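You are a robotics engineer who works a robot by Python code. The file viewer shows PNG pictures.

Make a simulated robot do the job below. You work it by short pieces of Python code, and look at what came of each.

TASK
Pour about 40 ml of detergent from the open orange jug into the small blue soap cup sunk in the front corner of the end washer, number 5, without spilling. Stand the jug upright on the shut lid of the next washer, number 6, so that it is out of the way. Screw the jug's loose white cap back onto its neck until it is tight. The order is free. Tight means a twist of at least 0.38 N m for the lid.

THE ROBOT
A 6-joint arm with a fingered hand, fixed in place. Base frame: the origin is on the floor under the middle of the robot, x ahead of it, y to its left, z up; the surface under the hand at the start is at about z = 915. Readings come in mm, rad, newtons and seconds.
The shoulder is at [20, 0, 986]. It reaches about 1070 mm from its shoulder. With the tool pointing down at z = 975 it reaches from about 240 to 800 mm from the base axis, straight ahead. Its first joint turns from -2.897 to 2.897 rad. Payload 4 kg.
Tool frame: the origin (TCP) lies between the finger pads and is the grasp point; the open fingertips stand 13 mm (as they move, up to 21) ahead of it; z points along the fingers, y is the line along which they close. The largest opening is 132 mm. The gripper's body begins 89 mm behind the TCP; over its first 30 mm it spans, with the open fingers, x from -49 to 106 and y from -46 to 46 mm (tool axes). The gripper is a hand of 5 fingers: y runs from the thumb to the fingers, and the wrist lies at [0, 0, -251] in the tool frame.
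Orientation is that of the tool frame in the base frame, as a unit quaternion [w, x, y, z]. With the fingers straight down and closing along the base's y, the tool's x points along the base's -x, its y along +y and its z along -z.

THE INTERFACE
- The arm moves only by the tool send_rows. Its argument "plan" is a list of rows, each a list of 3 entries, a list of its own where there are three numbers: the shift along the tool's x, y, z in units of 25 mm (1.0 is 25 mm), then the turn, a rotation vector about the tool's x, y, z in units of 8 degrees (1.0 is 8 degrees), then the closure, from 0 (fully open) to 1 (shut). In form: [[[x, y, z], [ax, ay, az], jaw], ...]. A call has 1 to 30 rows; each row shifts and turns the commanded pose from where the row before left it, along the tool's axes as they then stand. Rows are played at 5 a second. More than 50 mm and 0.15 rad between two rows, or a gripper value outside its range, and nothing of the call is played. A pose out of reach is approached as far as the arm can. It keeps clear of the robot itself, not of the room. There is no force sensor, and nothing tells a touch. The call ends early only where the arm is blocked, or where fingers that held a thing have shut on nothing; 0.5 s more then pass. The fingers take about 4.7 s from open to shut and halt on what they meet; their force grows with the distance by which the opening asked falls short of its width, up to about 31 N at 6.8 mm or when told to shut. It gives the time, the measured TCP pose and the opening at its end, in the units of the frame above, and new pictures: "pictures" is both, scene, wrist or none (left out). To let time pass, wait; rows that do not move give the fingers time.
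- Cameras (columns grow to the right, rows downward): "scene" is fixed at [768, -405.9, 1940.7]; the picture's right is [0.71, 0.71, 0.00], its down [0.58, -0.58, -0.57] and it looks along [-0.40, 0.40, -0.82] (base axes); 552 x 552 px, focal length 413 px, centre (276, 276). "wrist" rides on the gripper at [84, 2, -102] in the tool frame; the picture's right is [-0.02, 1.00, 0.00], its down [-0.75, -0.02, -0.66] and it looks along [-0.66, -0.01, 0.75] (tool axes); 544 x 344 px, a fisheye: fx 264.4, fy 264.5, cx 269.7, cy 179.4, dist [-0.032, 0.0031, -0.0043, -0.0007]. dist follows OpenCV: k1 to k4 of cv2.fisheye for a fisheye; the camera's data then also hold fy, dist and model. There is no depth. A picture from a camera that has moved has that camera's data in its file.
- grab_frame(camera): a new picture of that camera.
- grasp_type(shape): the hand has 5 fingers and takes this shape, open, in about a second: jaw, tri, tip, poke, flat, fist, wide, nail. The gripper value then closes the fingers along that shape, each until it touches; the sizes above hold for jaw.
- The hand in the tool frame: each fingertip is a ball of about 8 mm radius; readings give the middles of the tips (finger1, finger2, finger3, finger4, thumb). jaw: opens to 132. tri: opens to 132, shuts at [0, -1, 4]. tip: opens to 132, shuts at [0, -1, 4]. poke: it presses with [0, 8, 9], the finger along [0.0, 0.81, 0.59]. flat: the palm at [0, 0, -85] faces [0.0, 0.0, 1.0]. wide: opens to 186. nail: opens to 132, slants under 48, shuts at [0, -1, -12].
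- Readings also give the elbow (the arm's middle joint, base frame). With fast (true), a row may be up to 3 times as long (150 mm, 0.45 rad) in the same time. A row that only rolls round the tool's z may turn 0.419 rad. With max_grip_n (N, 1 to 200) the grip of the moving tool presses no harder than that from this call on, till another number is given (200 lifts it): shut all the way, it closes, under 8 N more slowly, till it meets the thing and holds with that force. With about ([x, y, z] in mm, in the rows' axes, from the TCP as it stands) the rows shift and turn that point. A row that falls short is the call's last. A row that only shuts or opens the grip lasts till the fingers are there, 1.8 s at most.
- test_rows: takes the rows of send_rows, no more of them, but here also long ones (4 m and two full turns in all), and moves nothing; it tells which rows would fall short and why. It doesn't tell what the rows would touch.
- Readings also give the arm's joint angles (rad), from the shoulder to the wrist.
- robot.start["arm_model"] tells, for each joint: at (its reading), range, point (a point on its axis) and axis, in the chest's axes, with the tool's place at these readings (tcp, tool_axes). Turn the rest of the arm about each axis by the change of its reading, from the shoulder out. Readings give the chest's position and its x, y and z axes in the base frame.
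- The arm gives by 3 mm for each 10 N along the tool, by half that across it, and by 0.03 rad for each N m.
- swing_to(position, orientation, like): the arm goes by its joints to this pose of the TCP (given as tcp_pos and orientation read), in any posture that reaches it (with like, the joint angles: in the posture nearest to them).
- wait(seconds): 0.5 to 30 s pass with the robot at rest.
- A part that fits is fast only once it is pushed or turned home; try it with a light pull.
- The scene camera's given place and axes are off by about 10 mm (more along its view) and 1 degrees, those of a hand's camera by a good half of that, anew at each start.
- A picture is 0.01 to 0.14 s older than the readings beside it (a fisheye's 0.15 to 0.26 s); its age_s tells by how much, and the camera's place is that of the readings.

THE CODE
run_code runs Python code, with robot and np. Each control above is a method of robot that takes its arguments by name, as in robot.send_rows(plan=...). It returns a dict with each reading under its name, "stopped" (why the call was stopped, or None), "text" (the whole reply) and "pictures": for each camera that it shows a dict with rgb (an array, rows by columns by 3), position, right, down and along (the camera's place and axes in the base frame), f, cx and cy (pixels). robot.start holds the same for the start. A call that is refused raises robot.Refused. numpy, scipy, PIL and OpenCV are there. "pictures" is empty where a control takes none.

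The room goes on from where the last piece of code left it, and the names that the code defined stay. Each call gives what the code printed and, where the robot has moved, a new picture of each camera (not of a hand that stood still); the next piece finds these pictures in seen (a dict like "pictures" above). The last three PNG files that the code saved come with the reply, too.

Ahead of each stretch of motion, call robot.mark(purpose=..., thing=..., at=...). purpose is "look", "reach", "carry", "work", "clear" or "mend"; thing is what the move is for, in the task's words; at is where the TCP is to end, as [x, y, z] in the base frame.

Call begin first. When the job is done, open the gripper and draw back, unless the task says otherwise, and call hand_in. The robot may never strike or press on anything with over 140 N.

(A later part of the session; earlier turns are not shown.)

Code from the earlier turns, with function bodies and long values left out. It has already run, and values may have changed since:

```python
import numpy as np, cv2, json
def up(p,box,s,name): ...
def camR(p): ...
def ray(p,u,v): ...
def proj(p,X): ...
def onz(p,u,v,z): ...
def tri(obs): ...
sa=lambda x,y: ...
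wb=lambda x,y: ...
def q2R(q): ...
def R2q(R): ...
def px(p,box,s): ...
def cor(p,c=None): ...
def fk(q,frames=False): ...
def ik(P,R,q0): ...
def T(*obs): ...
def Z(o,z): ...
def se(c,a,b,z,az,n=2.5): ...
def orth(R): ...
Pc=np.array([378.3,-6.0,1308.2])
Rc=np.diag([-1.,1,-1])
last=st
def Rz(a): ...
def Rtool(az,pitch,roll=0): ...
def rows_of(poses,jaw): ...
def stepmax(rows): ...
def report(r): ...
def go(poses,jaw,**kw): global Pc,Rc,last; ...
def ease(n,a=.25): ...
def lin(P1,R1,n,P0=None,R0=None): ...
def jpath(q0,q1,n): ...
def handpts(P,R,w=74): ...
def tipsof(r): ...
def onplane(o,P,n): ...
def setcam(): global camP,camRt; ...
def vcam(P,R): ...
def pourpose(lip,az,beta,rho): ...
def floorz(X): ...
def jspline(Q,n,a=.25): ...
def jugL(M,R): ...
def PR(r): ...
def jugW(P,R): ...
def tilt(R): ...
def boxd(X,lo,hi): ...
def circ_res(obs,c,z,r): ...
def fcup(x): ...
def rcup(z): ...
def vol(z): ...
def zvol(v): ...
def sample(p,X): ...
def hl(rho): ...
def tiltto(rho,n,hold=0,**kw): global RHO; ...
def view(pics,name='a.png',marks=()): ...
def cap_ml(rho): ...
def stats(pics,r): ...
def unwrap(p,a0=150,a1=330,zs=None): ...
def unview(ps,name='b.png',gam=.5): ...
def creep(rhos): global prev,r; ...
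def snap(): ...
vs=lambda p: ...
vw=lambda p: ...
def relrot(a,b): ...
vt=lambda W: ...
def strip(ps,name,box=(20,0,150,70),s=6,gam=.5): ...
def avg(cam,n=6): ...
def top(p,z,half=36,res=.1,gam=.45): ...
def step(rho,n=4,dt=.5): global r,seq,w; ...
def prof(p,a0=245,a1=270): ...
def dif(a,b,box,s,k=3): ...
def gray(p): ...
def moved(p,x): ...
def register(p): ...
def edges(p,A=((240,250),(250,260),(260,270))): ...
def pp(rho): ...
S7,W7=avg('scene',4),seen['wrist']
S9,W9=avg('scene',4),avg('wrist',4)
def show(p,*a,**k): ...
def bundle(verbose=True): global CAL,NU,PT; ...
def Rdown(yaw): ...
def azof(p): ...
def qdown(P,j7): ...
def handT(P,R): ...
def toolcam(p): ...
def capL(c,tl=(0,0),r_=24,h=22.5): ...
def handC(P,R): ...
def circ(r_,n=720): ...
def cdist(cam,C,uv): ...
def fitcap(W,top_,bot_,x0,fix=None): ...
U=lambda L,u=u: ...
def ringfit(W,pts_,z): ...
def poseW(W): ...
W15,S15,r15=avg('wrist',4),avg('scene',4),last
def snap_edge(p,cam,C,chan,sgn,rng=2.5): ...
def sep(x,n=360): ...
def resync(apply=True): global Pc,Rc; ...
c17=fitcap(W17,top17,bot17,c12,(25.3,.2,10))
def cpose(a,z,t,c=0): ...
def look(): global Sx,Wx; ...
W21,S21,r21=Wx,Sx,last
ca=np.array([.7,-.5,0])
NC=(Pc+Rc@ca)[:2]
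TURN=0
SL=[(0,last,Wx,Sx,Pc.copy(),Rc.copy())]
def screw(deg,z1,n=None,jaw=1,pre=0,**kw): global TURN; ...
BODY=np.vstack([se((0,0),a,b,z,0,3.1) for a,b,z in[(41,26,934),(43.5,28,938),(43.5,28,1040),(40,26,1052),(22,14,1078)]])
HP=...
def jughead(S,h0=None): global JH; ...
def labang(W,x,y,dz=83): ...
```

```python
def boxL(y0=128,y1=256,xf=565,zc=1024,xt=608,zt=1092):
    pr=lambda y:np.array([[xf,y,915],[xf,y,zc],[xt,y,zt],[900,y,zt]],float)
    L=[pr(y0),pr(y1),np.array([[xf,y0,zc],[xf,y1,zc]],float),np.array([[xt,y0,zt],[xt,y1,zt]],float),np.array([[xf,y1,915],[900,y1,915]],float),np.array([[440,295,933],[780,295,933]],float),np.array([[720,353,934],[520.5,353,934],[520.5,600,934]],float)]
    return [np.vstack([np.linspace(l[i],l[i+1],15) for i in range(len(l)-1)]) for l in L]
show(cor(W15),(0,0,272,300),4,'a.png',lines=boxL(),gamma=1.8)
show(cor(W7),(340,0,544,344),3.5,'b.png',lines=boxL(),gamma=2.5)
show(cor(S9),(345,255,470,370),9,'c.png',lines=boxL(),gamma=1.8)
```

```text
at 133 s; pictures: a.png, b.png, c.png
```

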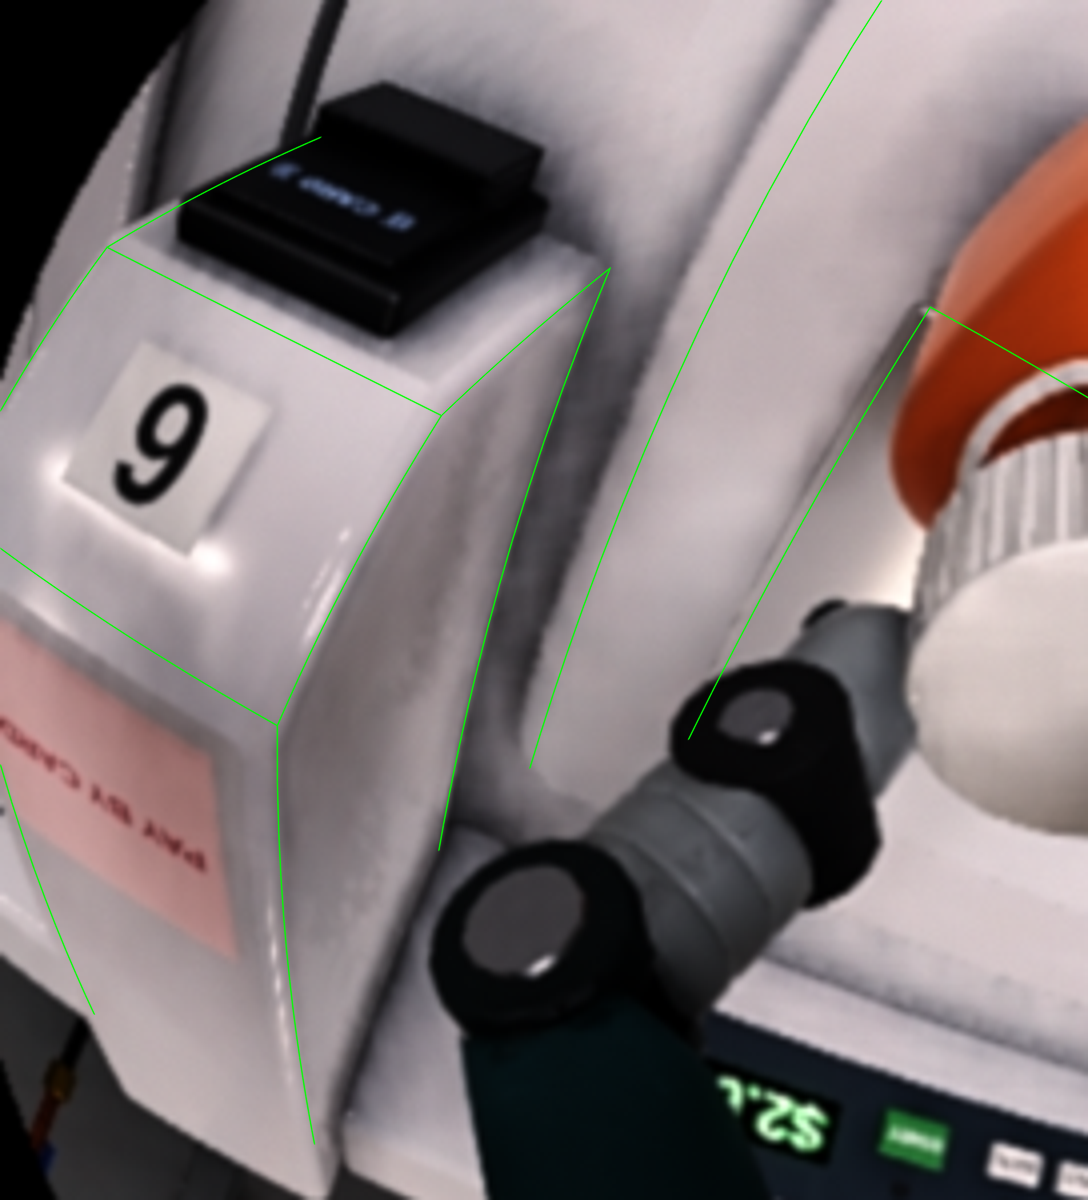

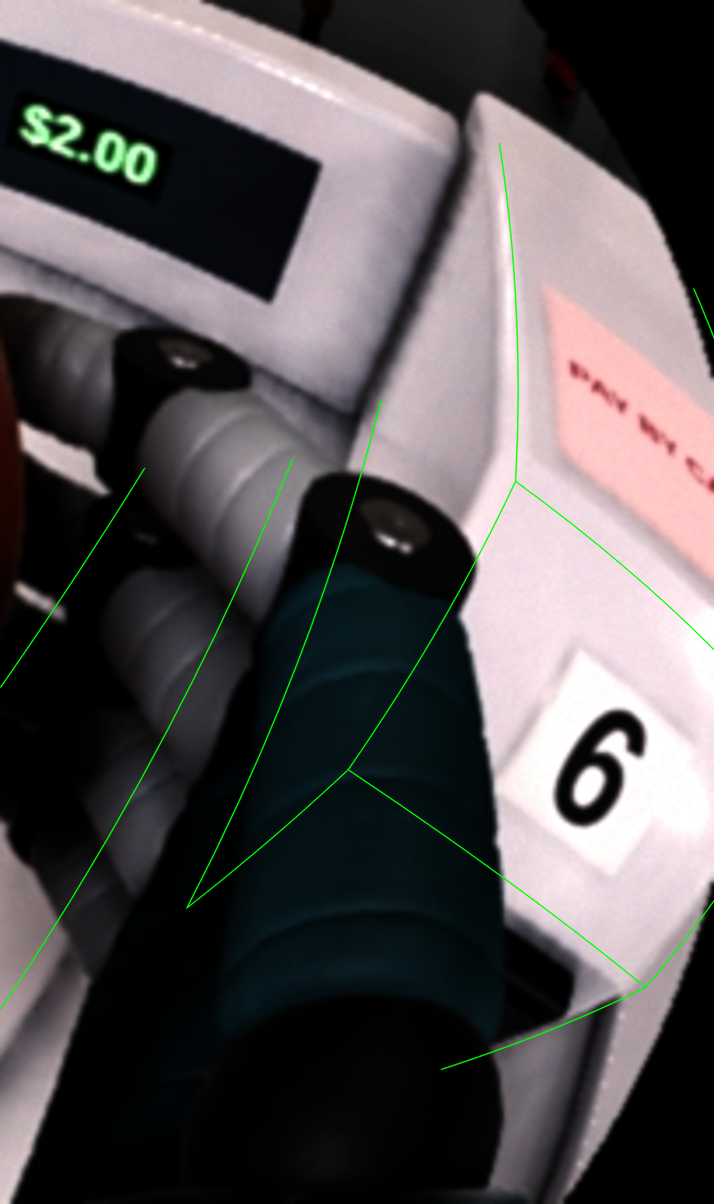

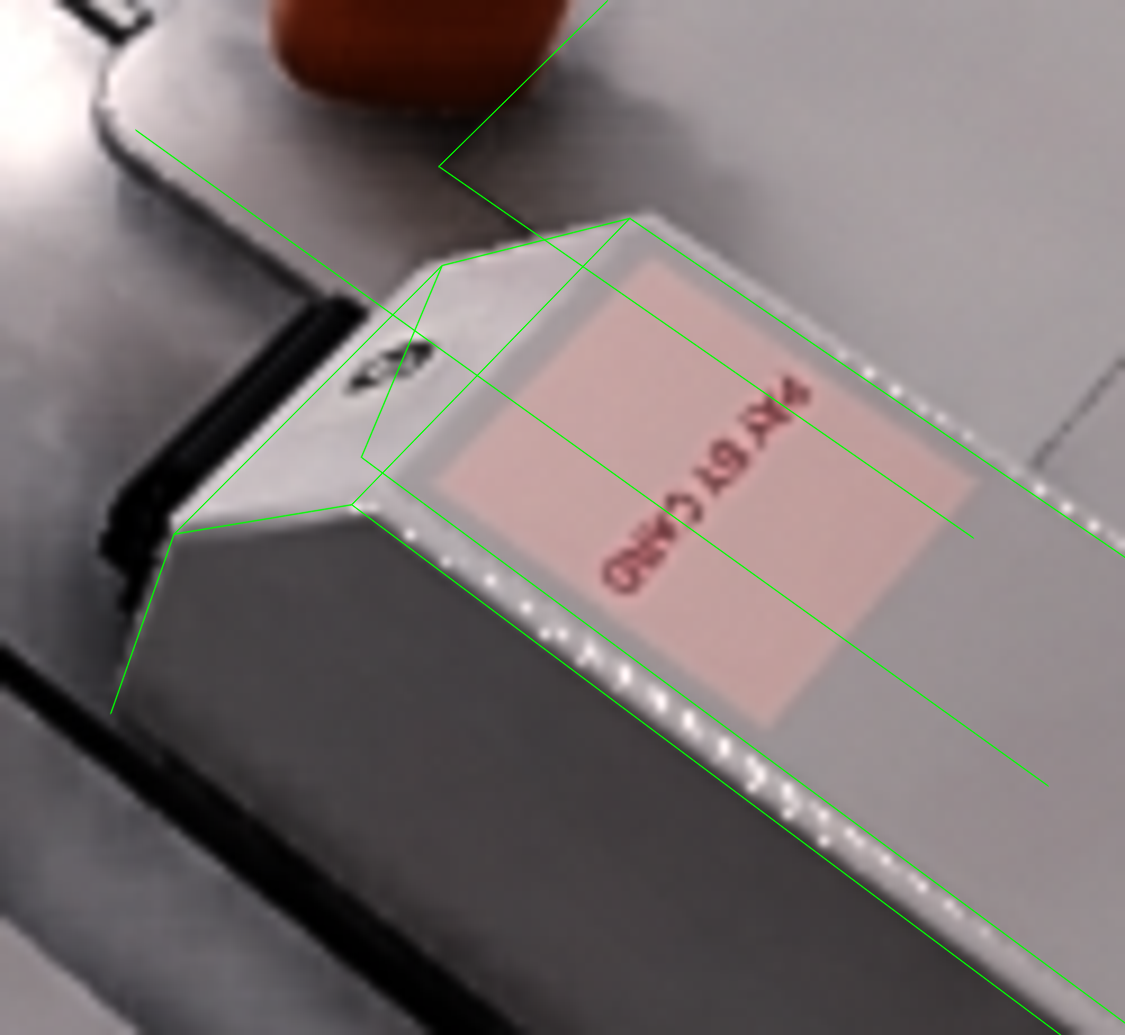

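```python
robot.mark(purpose='carry',thing='orange jug, to wedge its handle against the pay box',at=[555,324,1100])
R1=Rc@Rz(-1.0)
path=[(np.r_[Pc[:2],z],R1) for z in(1097,1103,1110,1115,1117)]
r=go(path,1);print(r['fingertips']);look();WL,SLf,rL=Wx,Sx,last
```

```text
t 134.2 stop None P [ 480.1  385.4 1118.4] dP [-0.2  1.7  1.4] dR(base) [ 0.002 -0.    -0.007] w 40.4 q [-0.693, 0.466, 0.0, 1.232, -0.023, 1.443, 2.641]
[[35.0, 77.9, 4.1], [11.8, 26.6, 3.8], [-12.1, 25.5, 4.5], [-35.2, 78.0, 3.3], [0.6, -29.5, 1.5]]
at 134 s; pictures: scene, wrist, a.png, b.png
```

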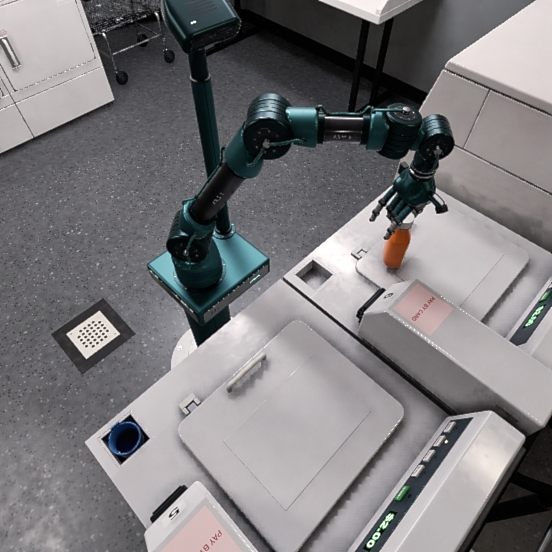

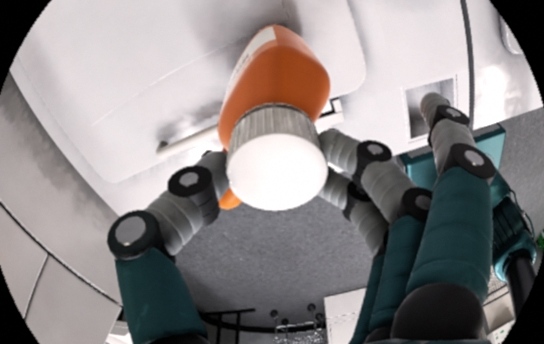

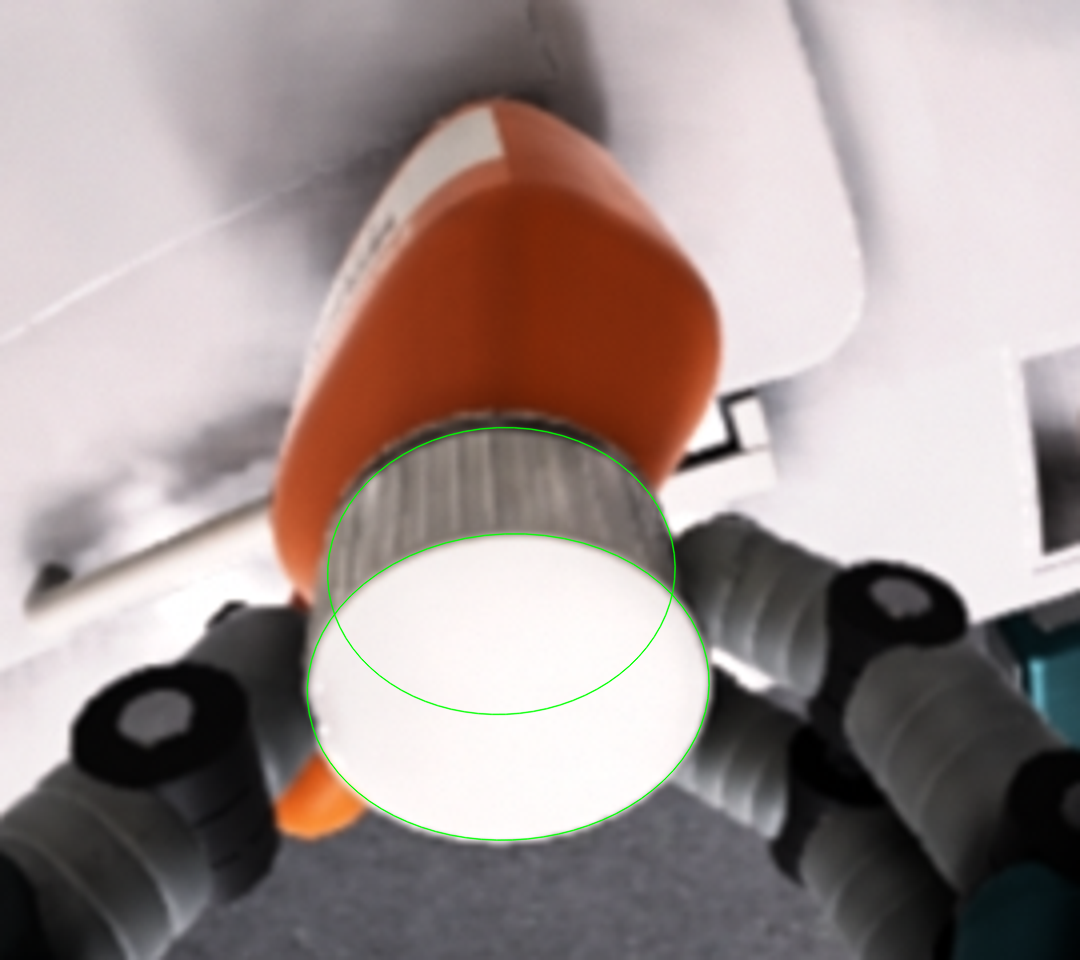

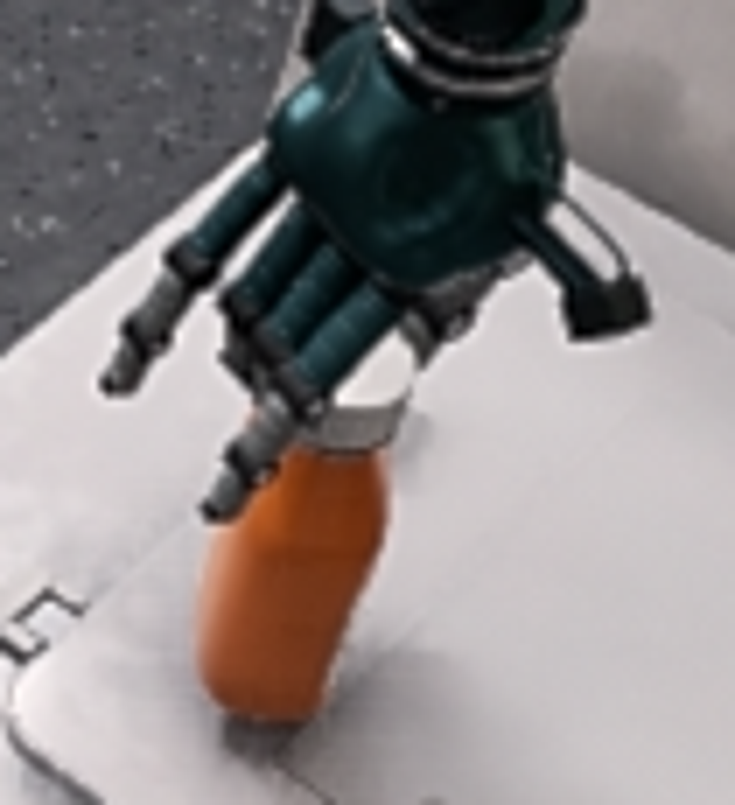

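```python
S0,W0=avg('scene',3),avg('wrist',3)
show(cor(S0),(0,0,552,552),2,'a.png',lines=boxL(y1=260,xf=563,xt=611,zt=1094))
show(cor(S0),(340,150,552,380),5,'b.png',lines=boxL(y1=260,xf=563,xt=611,zt=1094))
show(cor(W0),(0,0,544,344),2,'c.png',lines=boxL(y1=260,xf=563,xt=611,zt=1094))
print(HP.round(0)); print(BODY.min(0),BODY.max(0))
```

```text
[[ -24    0 1079]
 [ -44    0 1075]
 [ -60    0 1070]
 [ -69    0 1061]
 [ -72    0 1046]
 [ -72    0 1024]
 [ -66    0 1010]
 [ -55    0 1000]
 [ -44    0  994]]
[-43.5 -28.  934. ] [  43.5   28.  1078. ]
at 134 s; pictures: a.png, b.png, c.png
```

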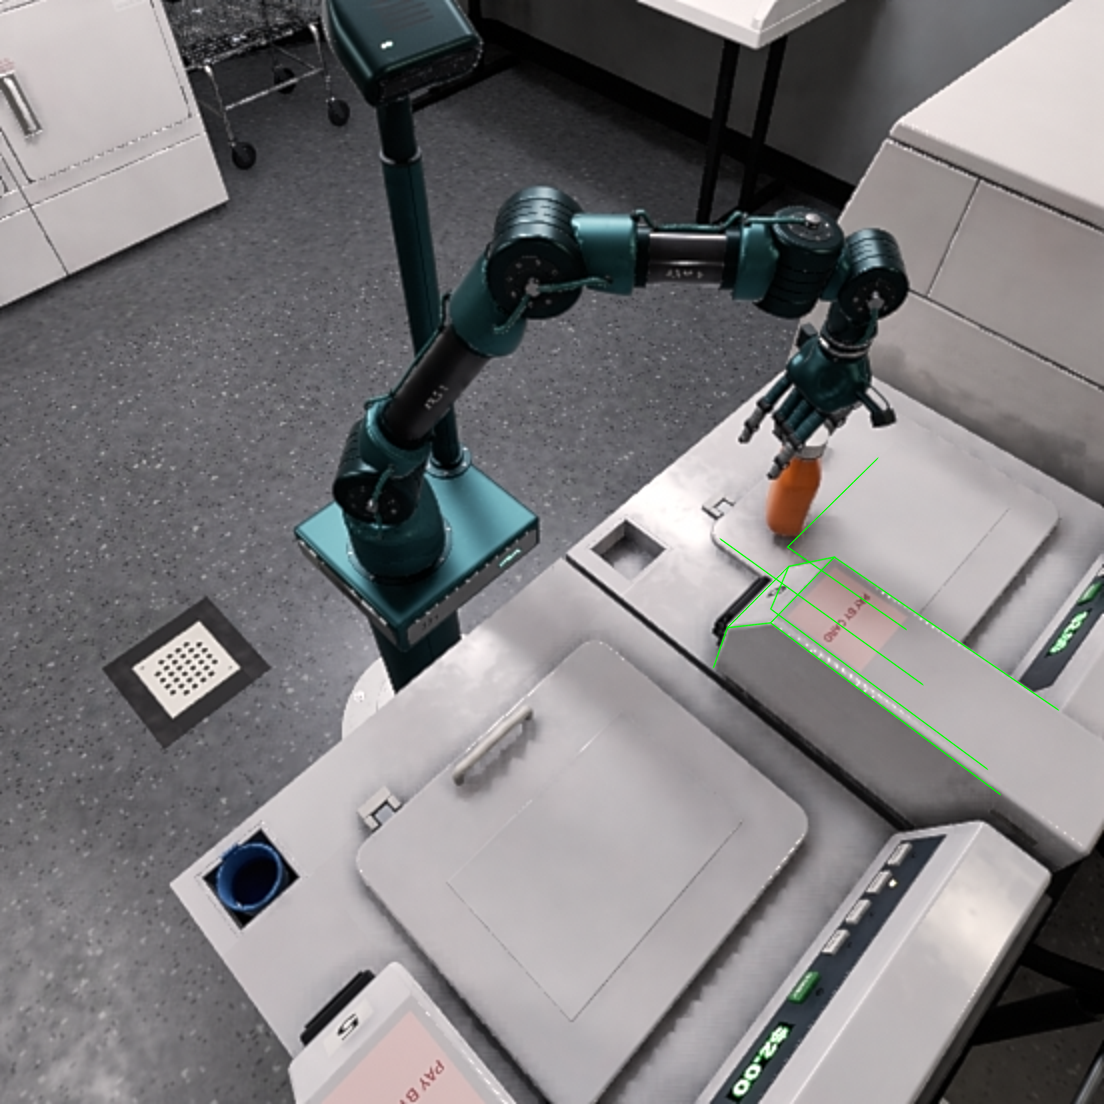

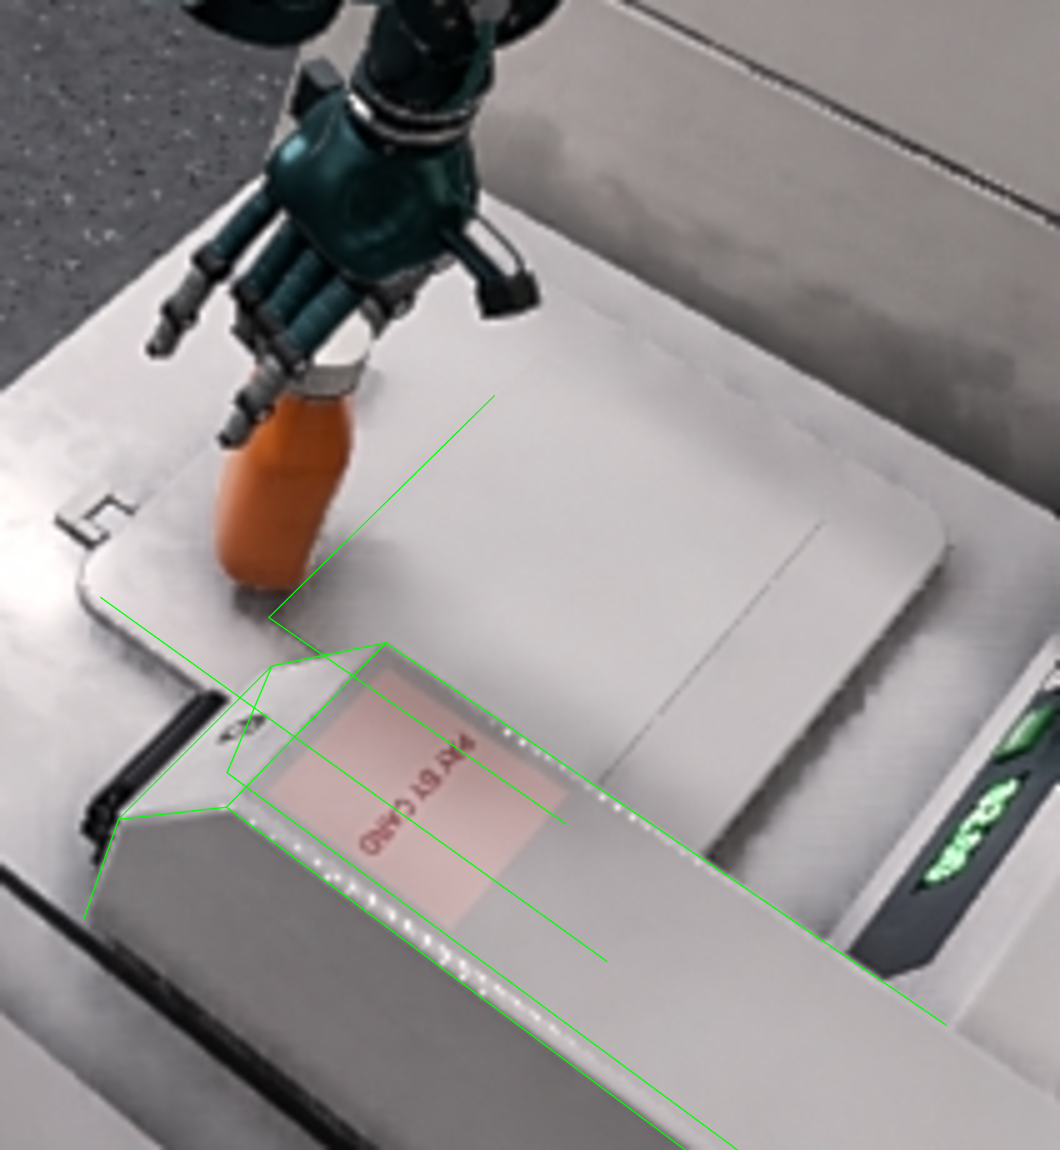

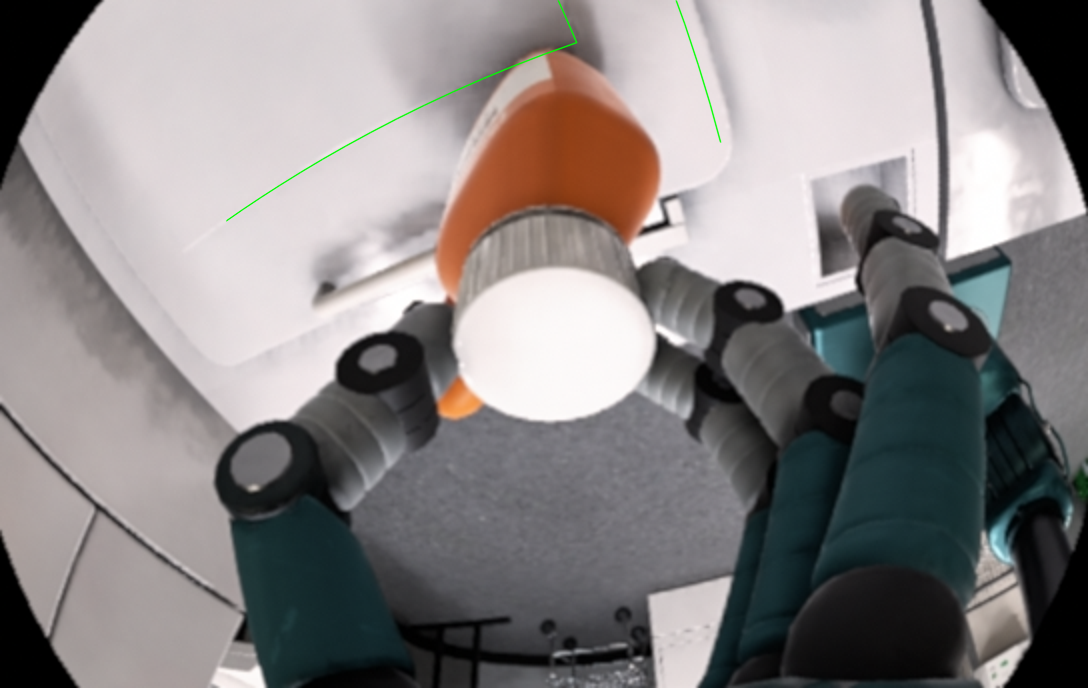

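```python
ss=ease(30,.15);P0=Pc.copy();R0=Rc.copy();T=np.array([555,325.,1104])
sm=lambda u:(lambda v:v*v*(3-2*v))(np.clip(u,0,1))
path=[];cl=[]
for i,s in enumerate(ss):
    t=(i+1)/30
    P=np.array([P0[0]+(T[0]-P0[0])*sm((t-.15)/.8),P0[1]+(T[1]-P0[1])*sm((t-.4)/.57),P0[2]+(T[2]-P0[2])*sm((t-.82)/.18)])
    R=R0@Rz(-198*s);path.append((P,R))
    az=np.radians(123+198*s);H=P[:2]+72*np.array([np.cos(az),np.sin(az)])
    cl.append(round(np.hypot(max(563-H[0],0),max(H[1]-260,0))-9))
print(cl,stepmax(path) if True else '')
print(robot.test_rows(plan=rows_of(path,1))['text'][:400])
```

```text
[212, 212, 211, 211, 209, 205, 201, 195, 187, 179, 169, 158, 146, 133, 118, 103, 87, 71, 55, 40, 25, 12, 3, 2, 2, 4, 6, 8, 10, 11] (np.float64(32230.166164157992), np.float64(0.24183991523122908))
every row is in reach
fingertips at the last pose, as now bent (base frame): [[523.0, 404.0, 1100.0], [544.0, 351.0, 1100.0], [568.0, 349.0, 1100.0], [593.0, 402.0, 1100.0], [554.0, 295.0, 1102.0]]
at 134 s; pictures: scene, wrist
```

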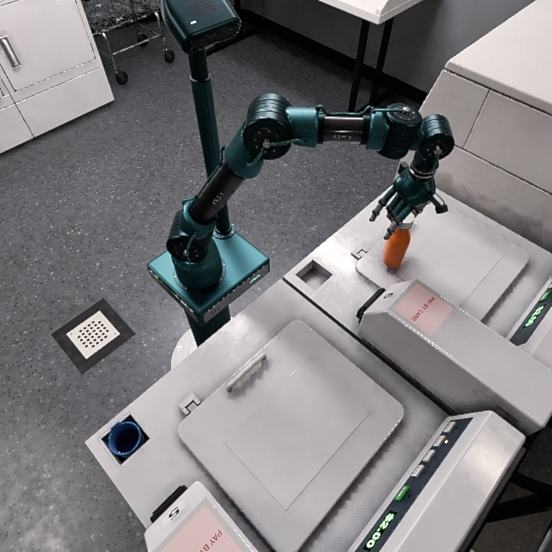

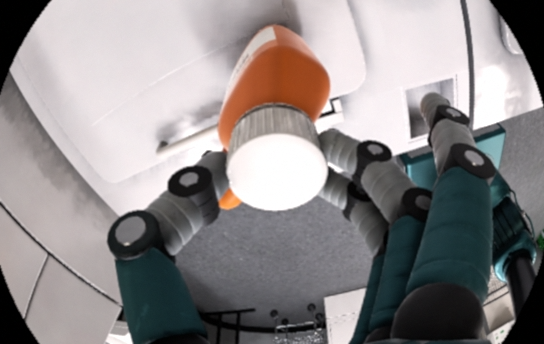

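```python
from scipy.interpolate import PchipInterpolator as PC_
yy=PC_([0,.2,.5,.7,.8,.9,1,1.01],[P0[1],382,370,357,348,334,327,327])
path=[];cl=[]
for i,s in enumerate(ss):
    t=(i+1)/30
    P=np.array([P0[0]+(T[0]-P0[0])*sm((t-.1)/.9),float(yy(t)),P0[2]+(1108-P0[2])*sm((t-.8)/.2)])
    R=R0@Rz(-199*s);path.append((P,R))
    az=np.radians(123+199*s);H=P[:2]+72*np.array([np.cos(az),np.sin(az)])
    cl.append(round(np.hypot(max(563-H[0],0),max(H[1]-260,0))-9))
print(cl)
assert min(cl)>=12
robot.mark(purpose="carry",thing="orange jug",at=[555,325,1100])
r=go(path,1);print(r['joint angles'] if 'joint angles' in r else r['text'])
S0,W0=avg('scene',3),avg('wrist',3)
BL=boxL(y1=260,xf=563,xt=611,zt=1094)[:4]
show(cor(S0),(350,190,470,320),8,'b.png')
show(cor(W0),(0,0,544,344),2,'c.png',lines=BL)
```

```text
[212, 212, 211, 210, 207, 203, 197, 190, 182, 173, 162, 151, 139, 126, 112, 98, 84, 70, 55, 42, 29, 18, 13, 13, 12, 13, 13, 14, 14, 14]
t 140.8 stop None P [ 554.9  327.2 1108.7] dP [-0.1  0.2  0.7] dR(base) [ 0.004 -0.004 -0.004] w 40.2 q [-0.545, 0.534, 0.0, 1.138, -0.023, 1.466, -0.983]
[-0.545, 0.534, 0.0, 1.138, -0.023, 1.466, -0.983]
at 141 s; pictures: scene, wrist, b.png, c.png
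```

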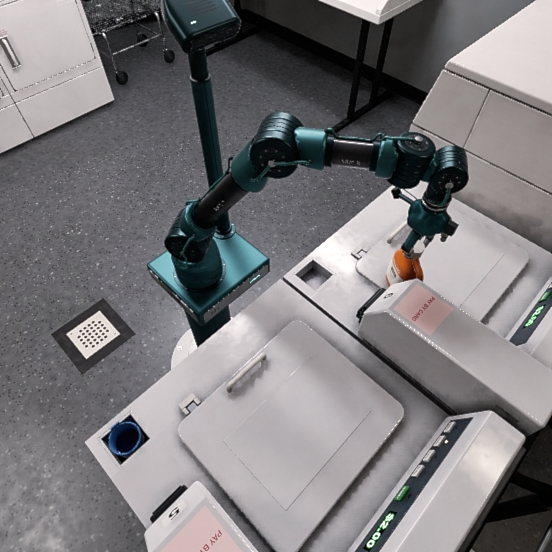

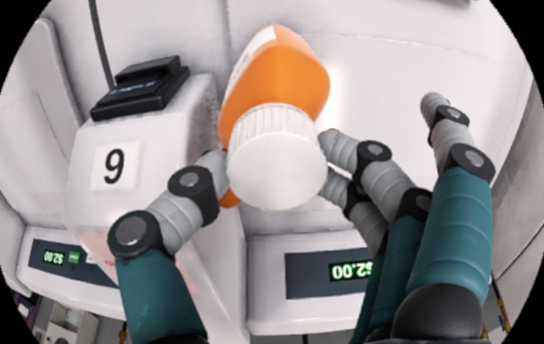

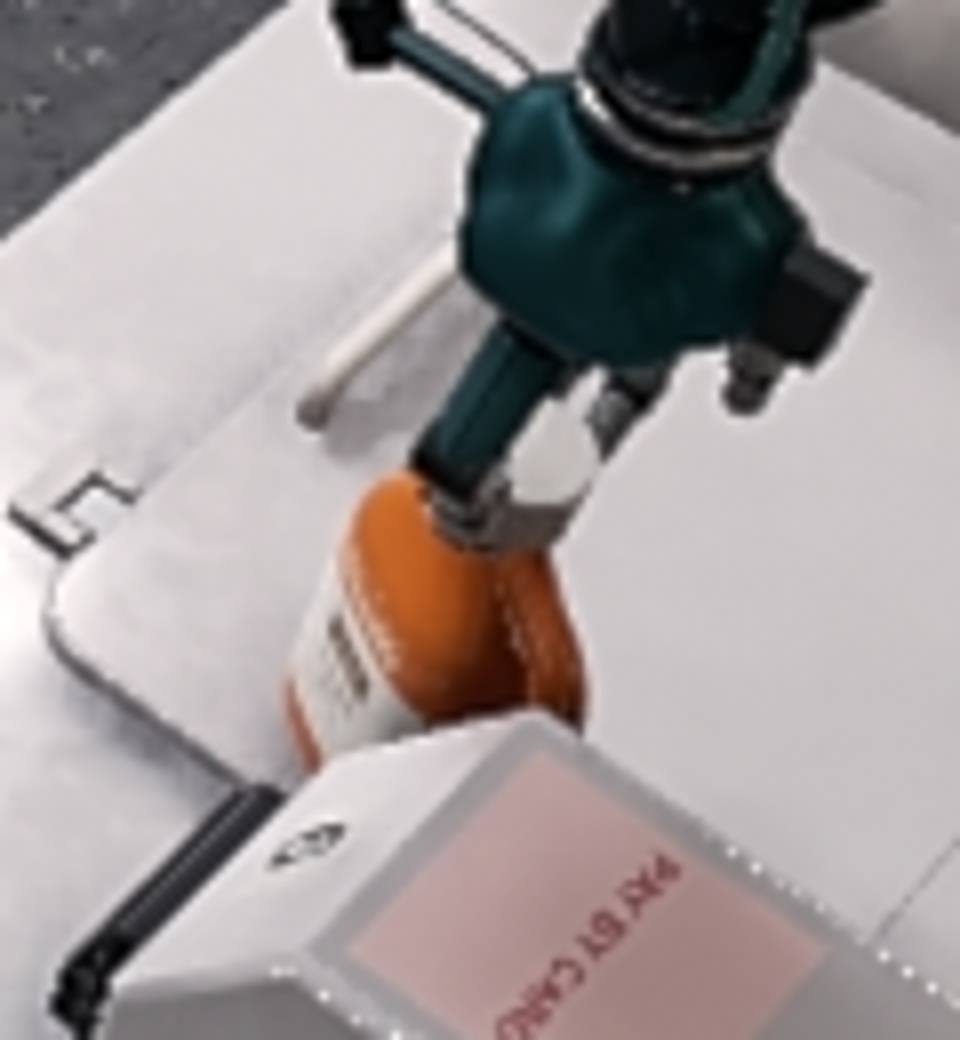

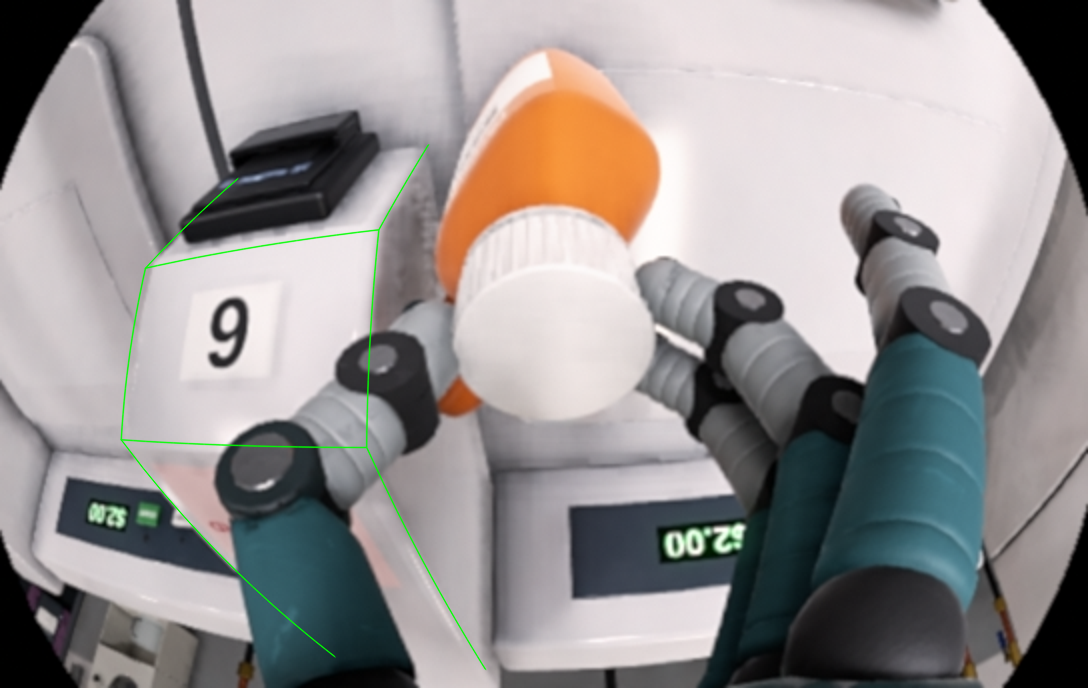

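```python
def look():
    global Sx,Wx
    Sx,Wx=avg('scene',2),avg('wrist',2)
    show(toolcam(Wx),(150,0,420,240),4,'a.png',lines=capL(c17[:3],c17[3:5],*c17[5:]),gamma=1.4)
    show(cor(Sx),(360,200,460,310),8,'b.png')
def screw(deg,z1,n=None,jaw=1,pre=0,**kw):
    global TURN
    n=n or max(3,int(np.ceil(abs(deg)/6.2)));z0=Pc[2];path=[]
    ss=np.r_[np.zeros(pre),ease(n)]
    for i,s in enumerate(ss):
        R=Rc@Rz(deg*s);path.append((np.r_[NC,z0+(z1-z0)*min(1,(i+1)/max(pre,2))]-R@ca,R))
    r=go(path,jaw,**kw);TURN+=deg;print('turn',TURN,r['fingertips']);look();SL.append((TURN,last,Wx,Sx,Pc.copy(),Rc.copy()));return r
NC=np.array([555,321.]);TURN=0
robot.mark(purpose="work",thing="white cap",at=[555,321,1100])
R=Rc.copy();path=[(np.array([555,323,1106.]),R),(np.r_[NC,1103]-R@ca,R),(np.r_[NC,1100]-R@ca,R)]
for i,a in enumerate([1.5,4,7,10,12]):
    Rr=R@Rz(a);path.append((np.r_[NC,1097.5 if i==0 else 1096.5]-Rr@ca,Rr))
r=go(path,1);TURN=12;print(r['fingertips']);look();SL.append((TURN,last,Wx,Sx,Pc.copy(),Rc.copy()));iS=len(SL)-1
```

```text
t 142.9 stop None P [ 555.2  321.7 1103.7] dP [-0.6  0.4  7.2] dR(base) [ 0.007 -0.007  0.003] w 39.7 q [-0.536, 0.527, 0.0, 1.169, -0.03, 1.438, -0.78]
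[[35.0, 77.9, 4.1], [11.8, 26.6, 3.8], [-12.1, 24.8, 5.6], [-35.2, 78.0, 3.3], [0.6, -29.5, 1.5]]
at 143 s; pictures: scene, wrist, a.png, b.png
```

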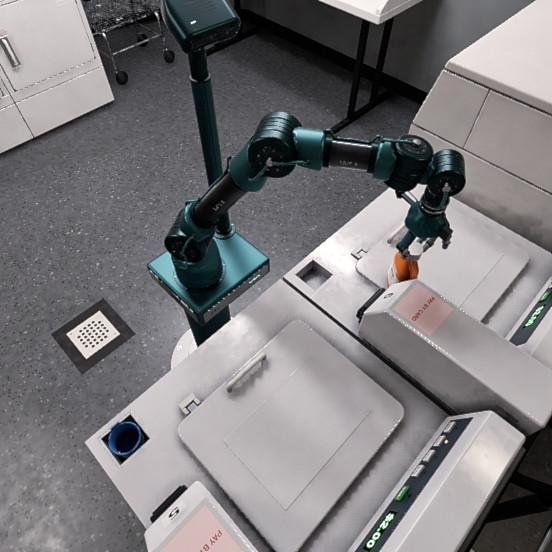

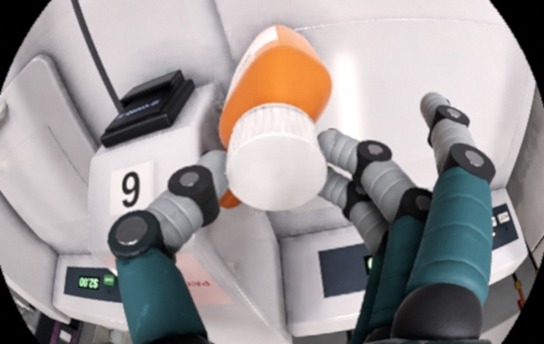

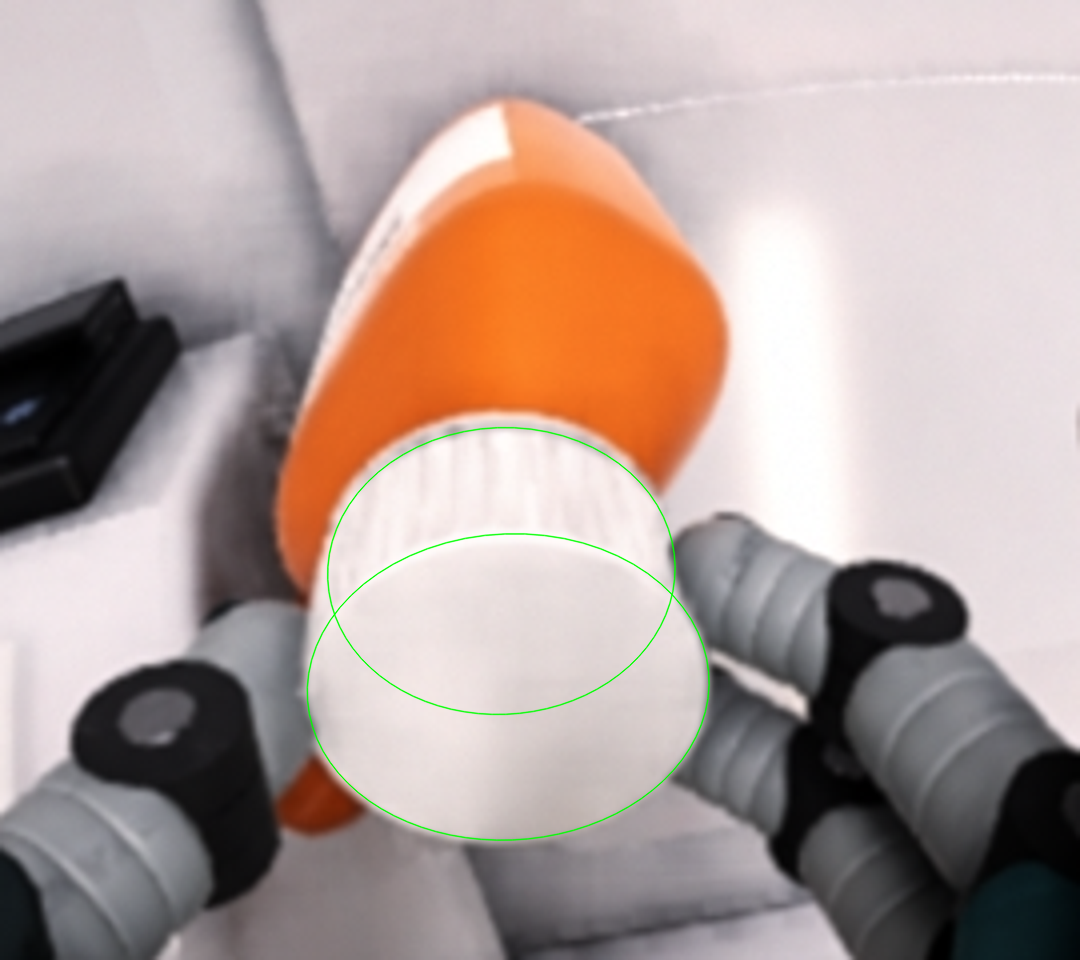

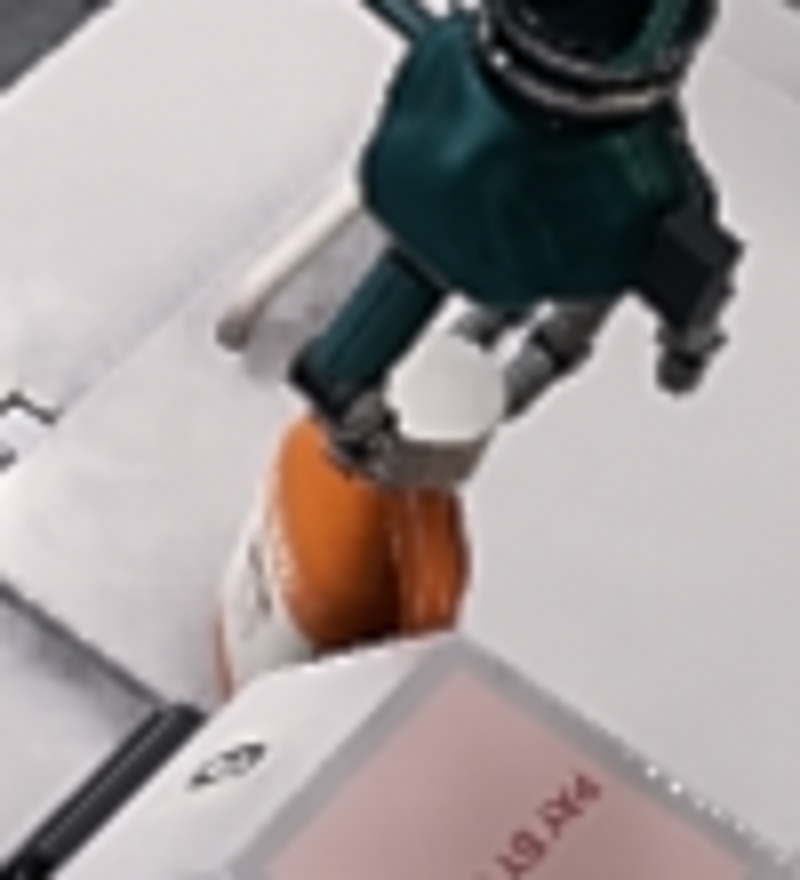

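```python
r=screw(7,1097.5,n=4)
```

```text
t 144.0 stop None P [ 556.2  322.9 1102.9] dP [0.4 1.7 5.4] dR(base) [ 0.009 -0.004  0.01 ] w 39.6 q [-0.534, 0.529, 0.0, 1.164, -0.044, 1.438, -0.653]
turn 19 [[35.0, 77.9, 4.1], [11.8, 26.6, 3.8], [-12.1, 24.8, 5.6], [-35.2, 78.0, 3.3], [0.6, -29.5, 1.5]]
at 144 s; pictures: scene, wrist, a.png, b.png
```

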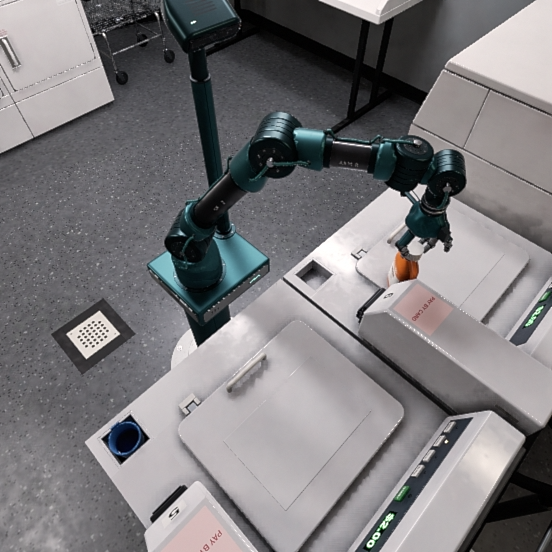

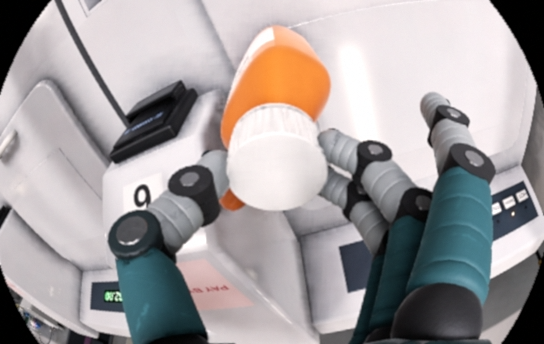

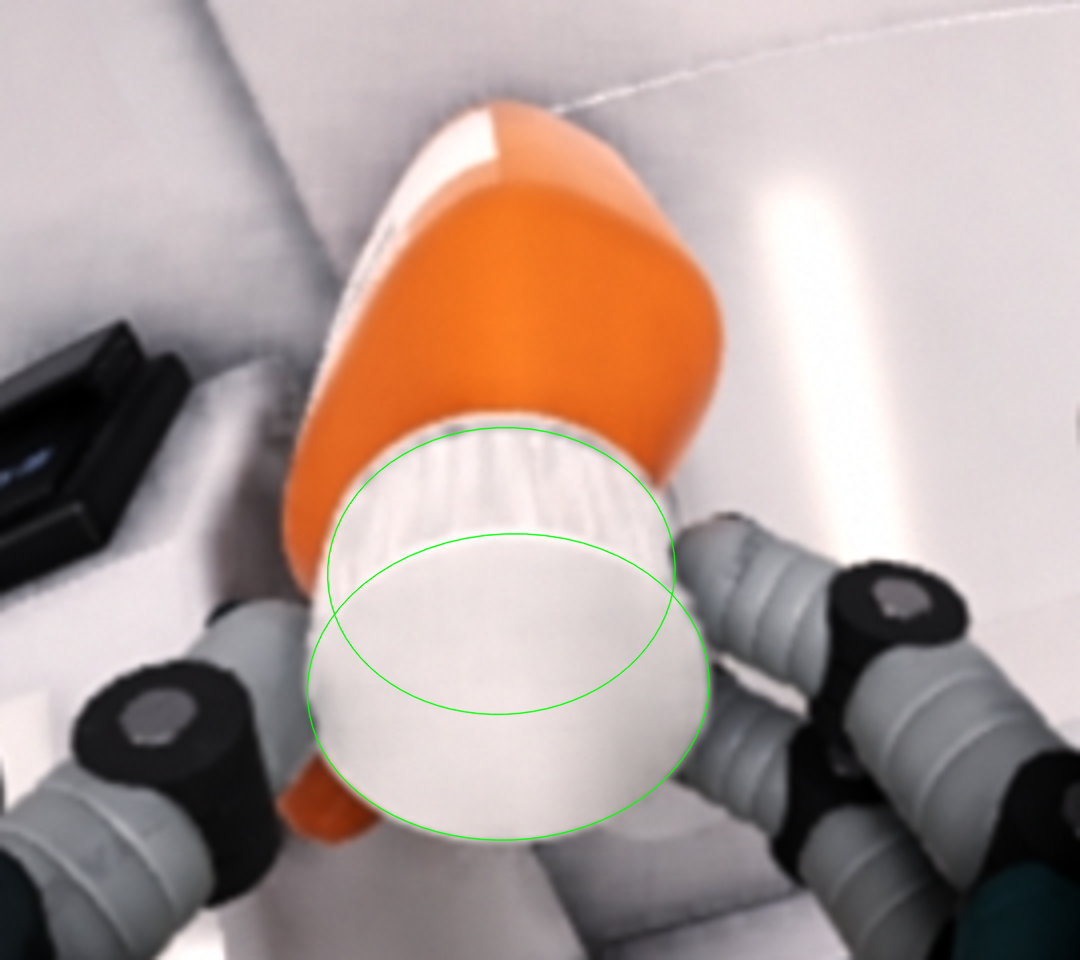

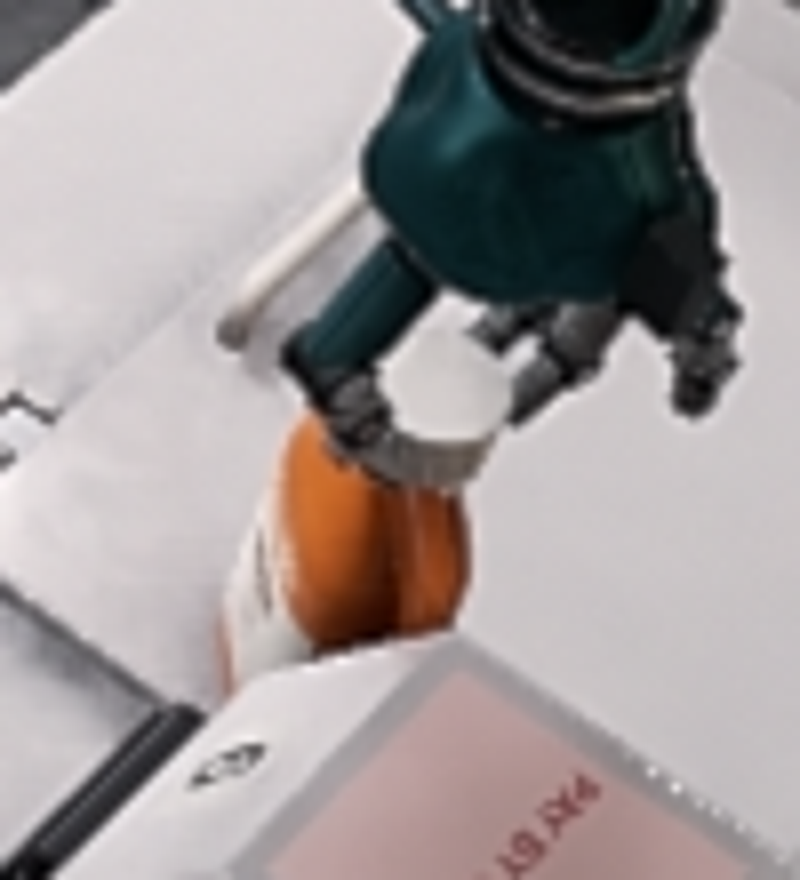

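```python
r=screw(9,1097.5,n=4)
def strip(k):
    W=SL[k][2];g=W['rgb'].astype(float).mean(2)[100:138,230:322];g=g-cv2.GaussianBlur(g,(0,0),4);return cv2.resize(np.clip(128+g*10,0,255).astype(np.uint8),None,fx=8,fy=6,interpolation=cv2.INTER_CUBIC)
cv2.imwrite('c.png',np.vstack([strip(k) for k in range(iS,len(SL))]))
```

```text
t 145.1 stop None P [ 556.   322.6 1103.1] dP [0.1 1.5 5.6] dR(base) [ 0.015 -0.008  0.017] w 39.2 q [-0.534, 0.524, 0.0, 1.173, -0.044, 1.431, -0.506]
turn 28 [[35.0, 77.9, 4.1], [11.8, 26.6, 3.8], [-12.1, 24.8, 5.6], [-35.2, 78.0, 3.3], [0.6, -29.5, 1.5]]
at 145 s; pictures: scene, wrist, a.png, b.png, c.png
```

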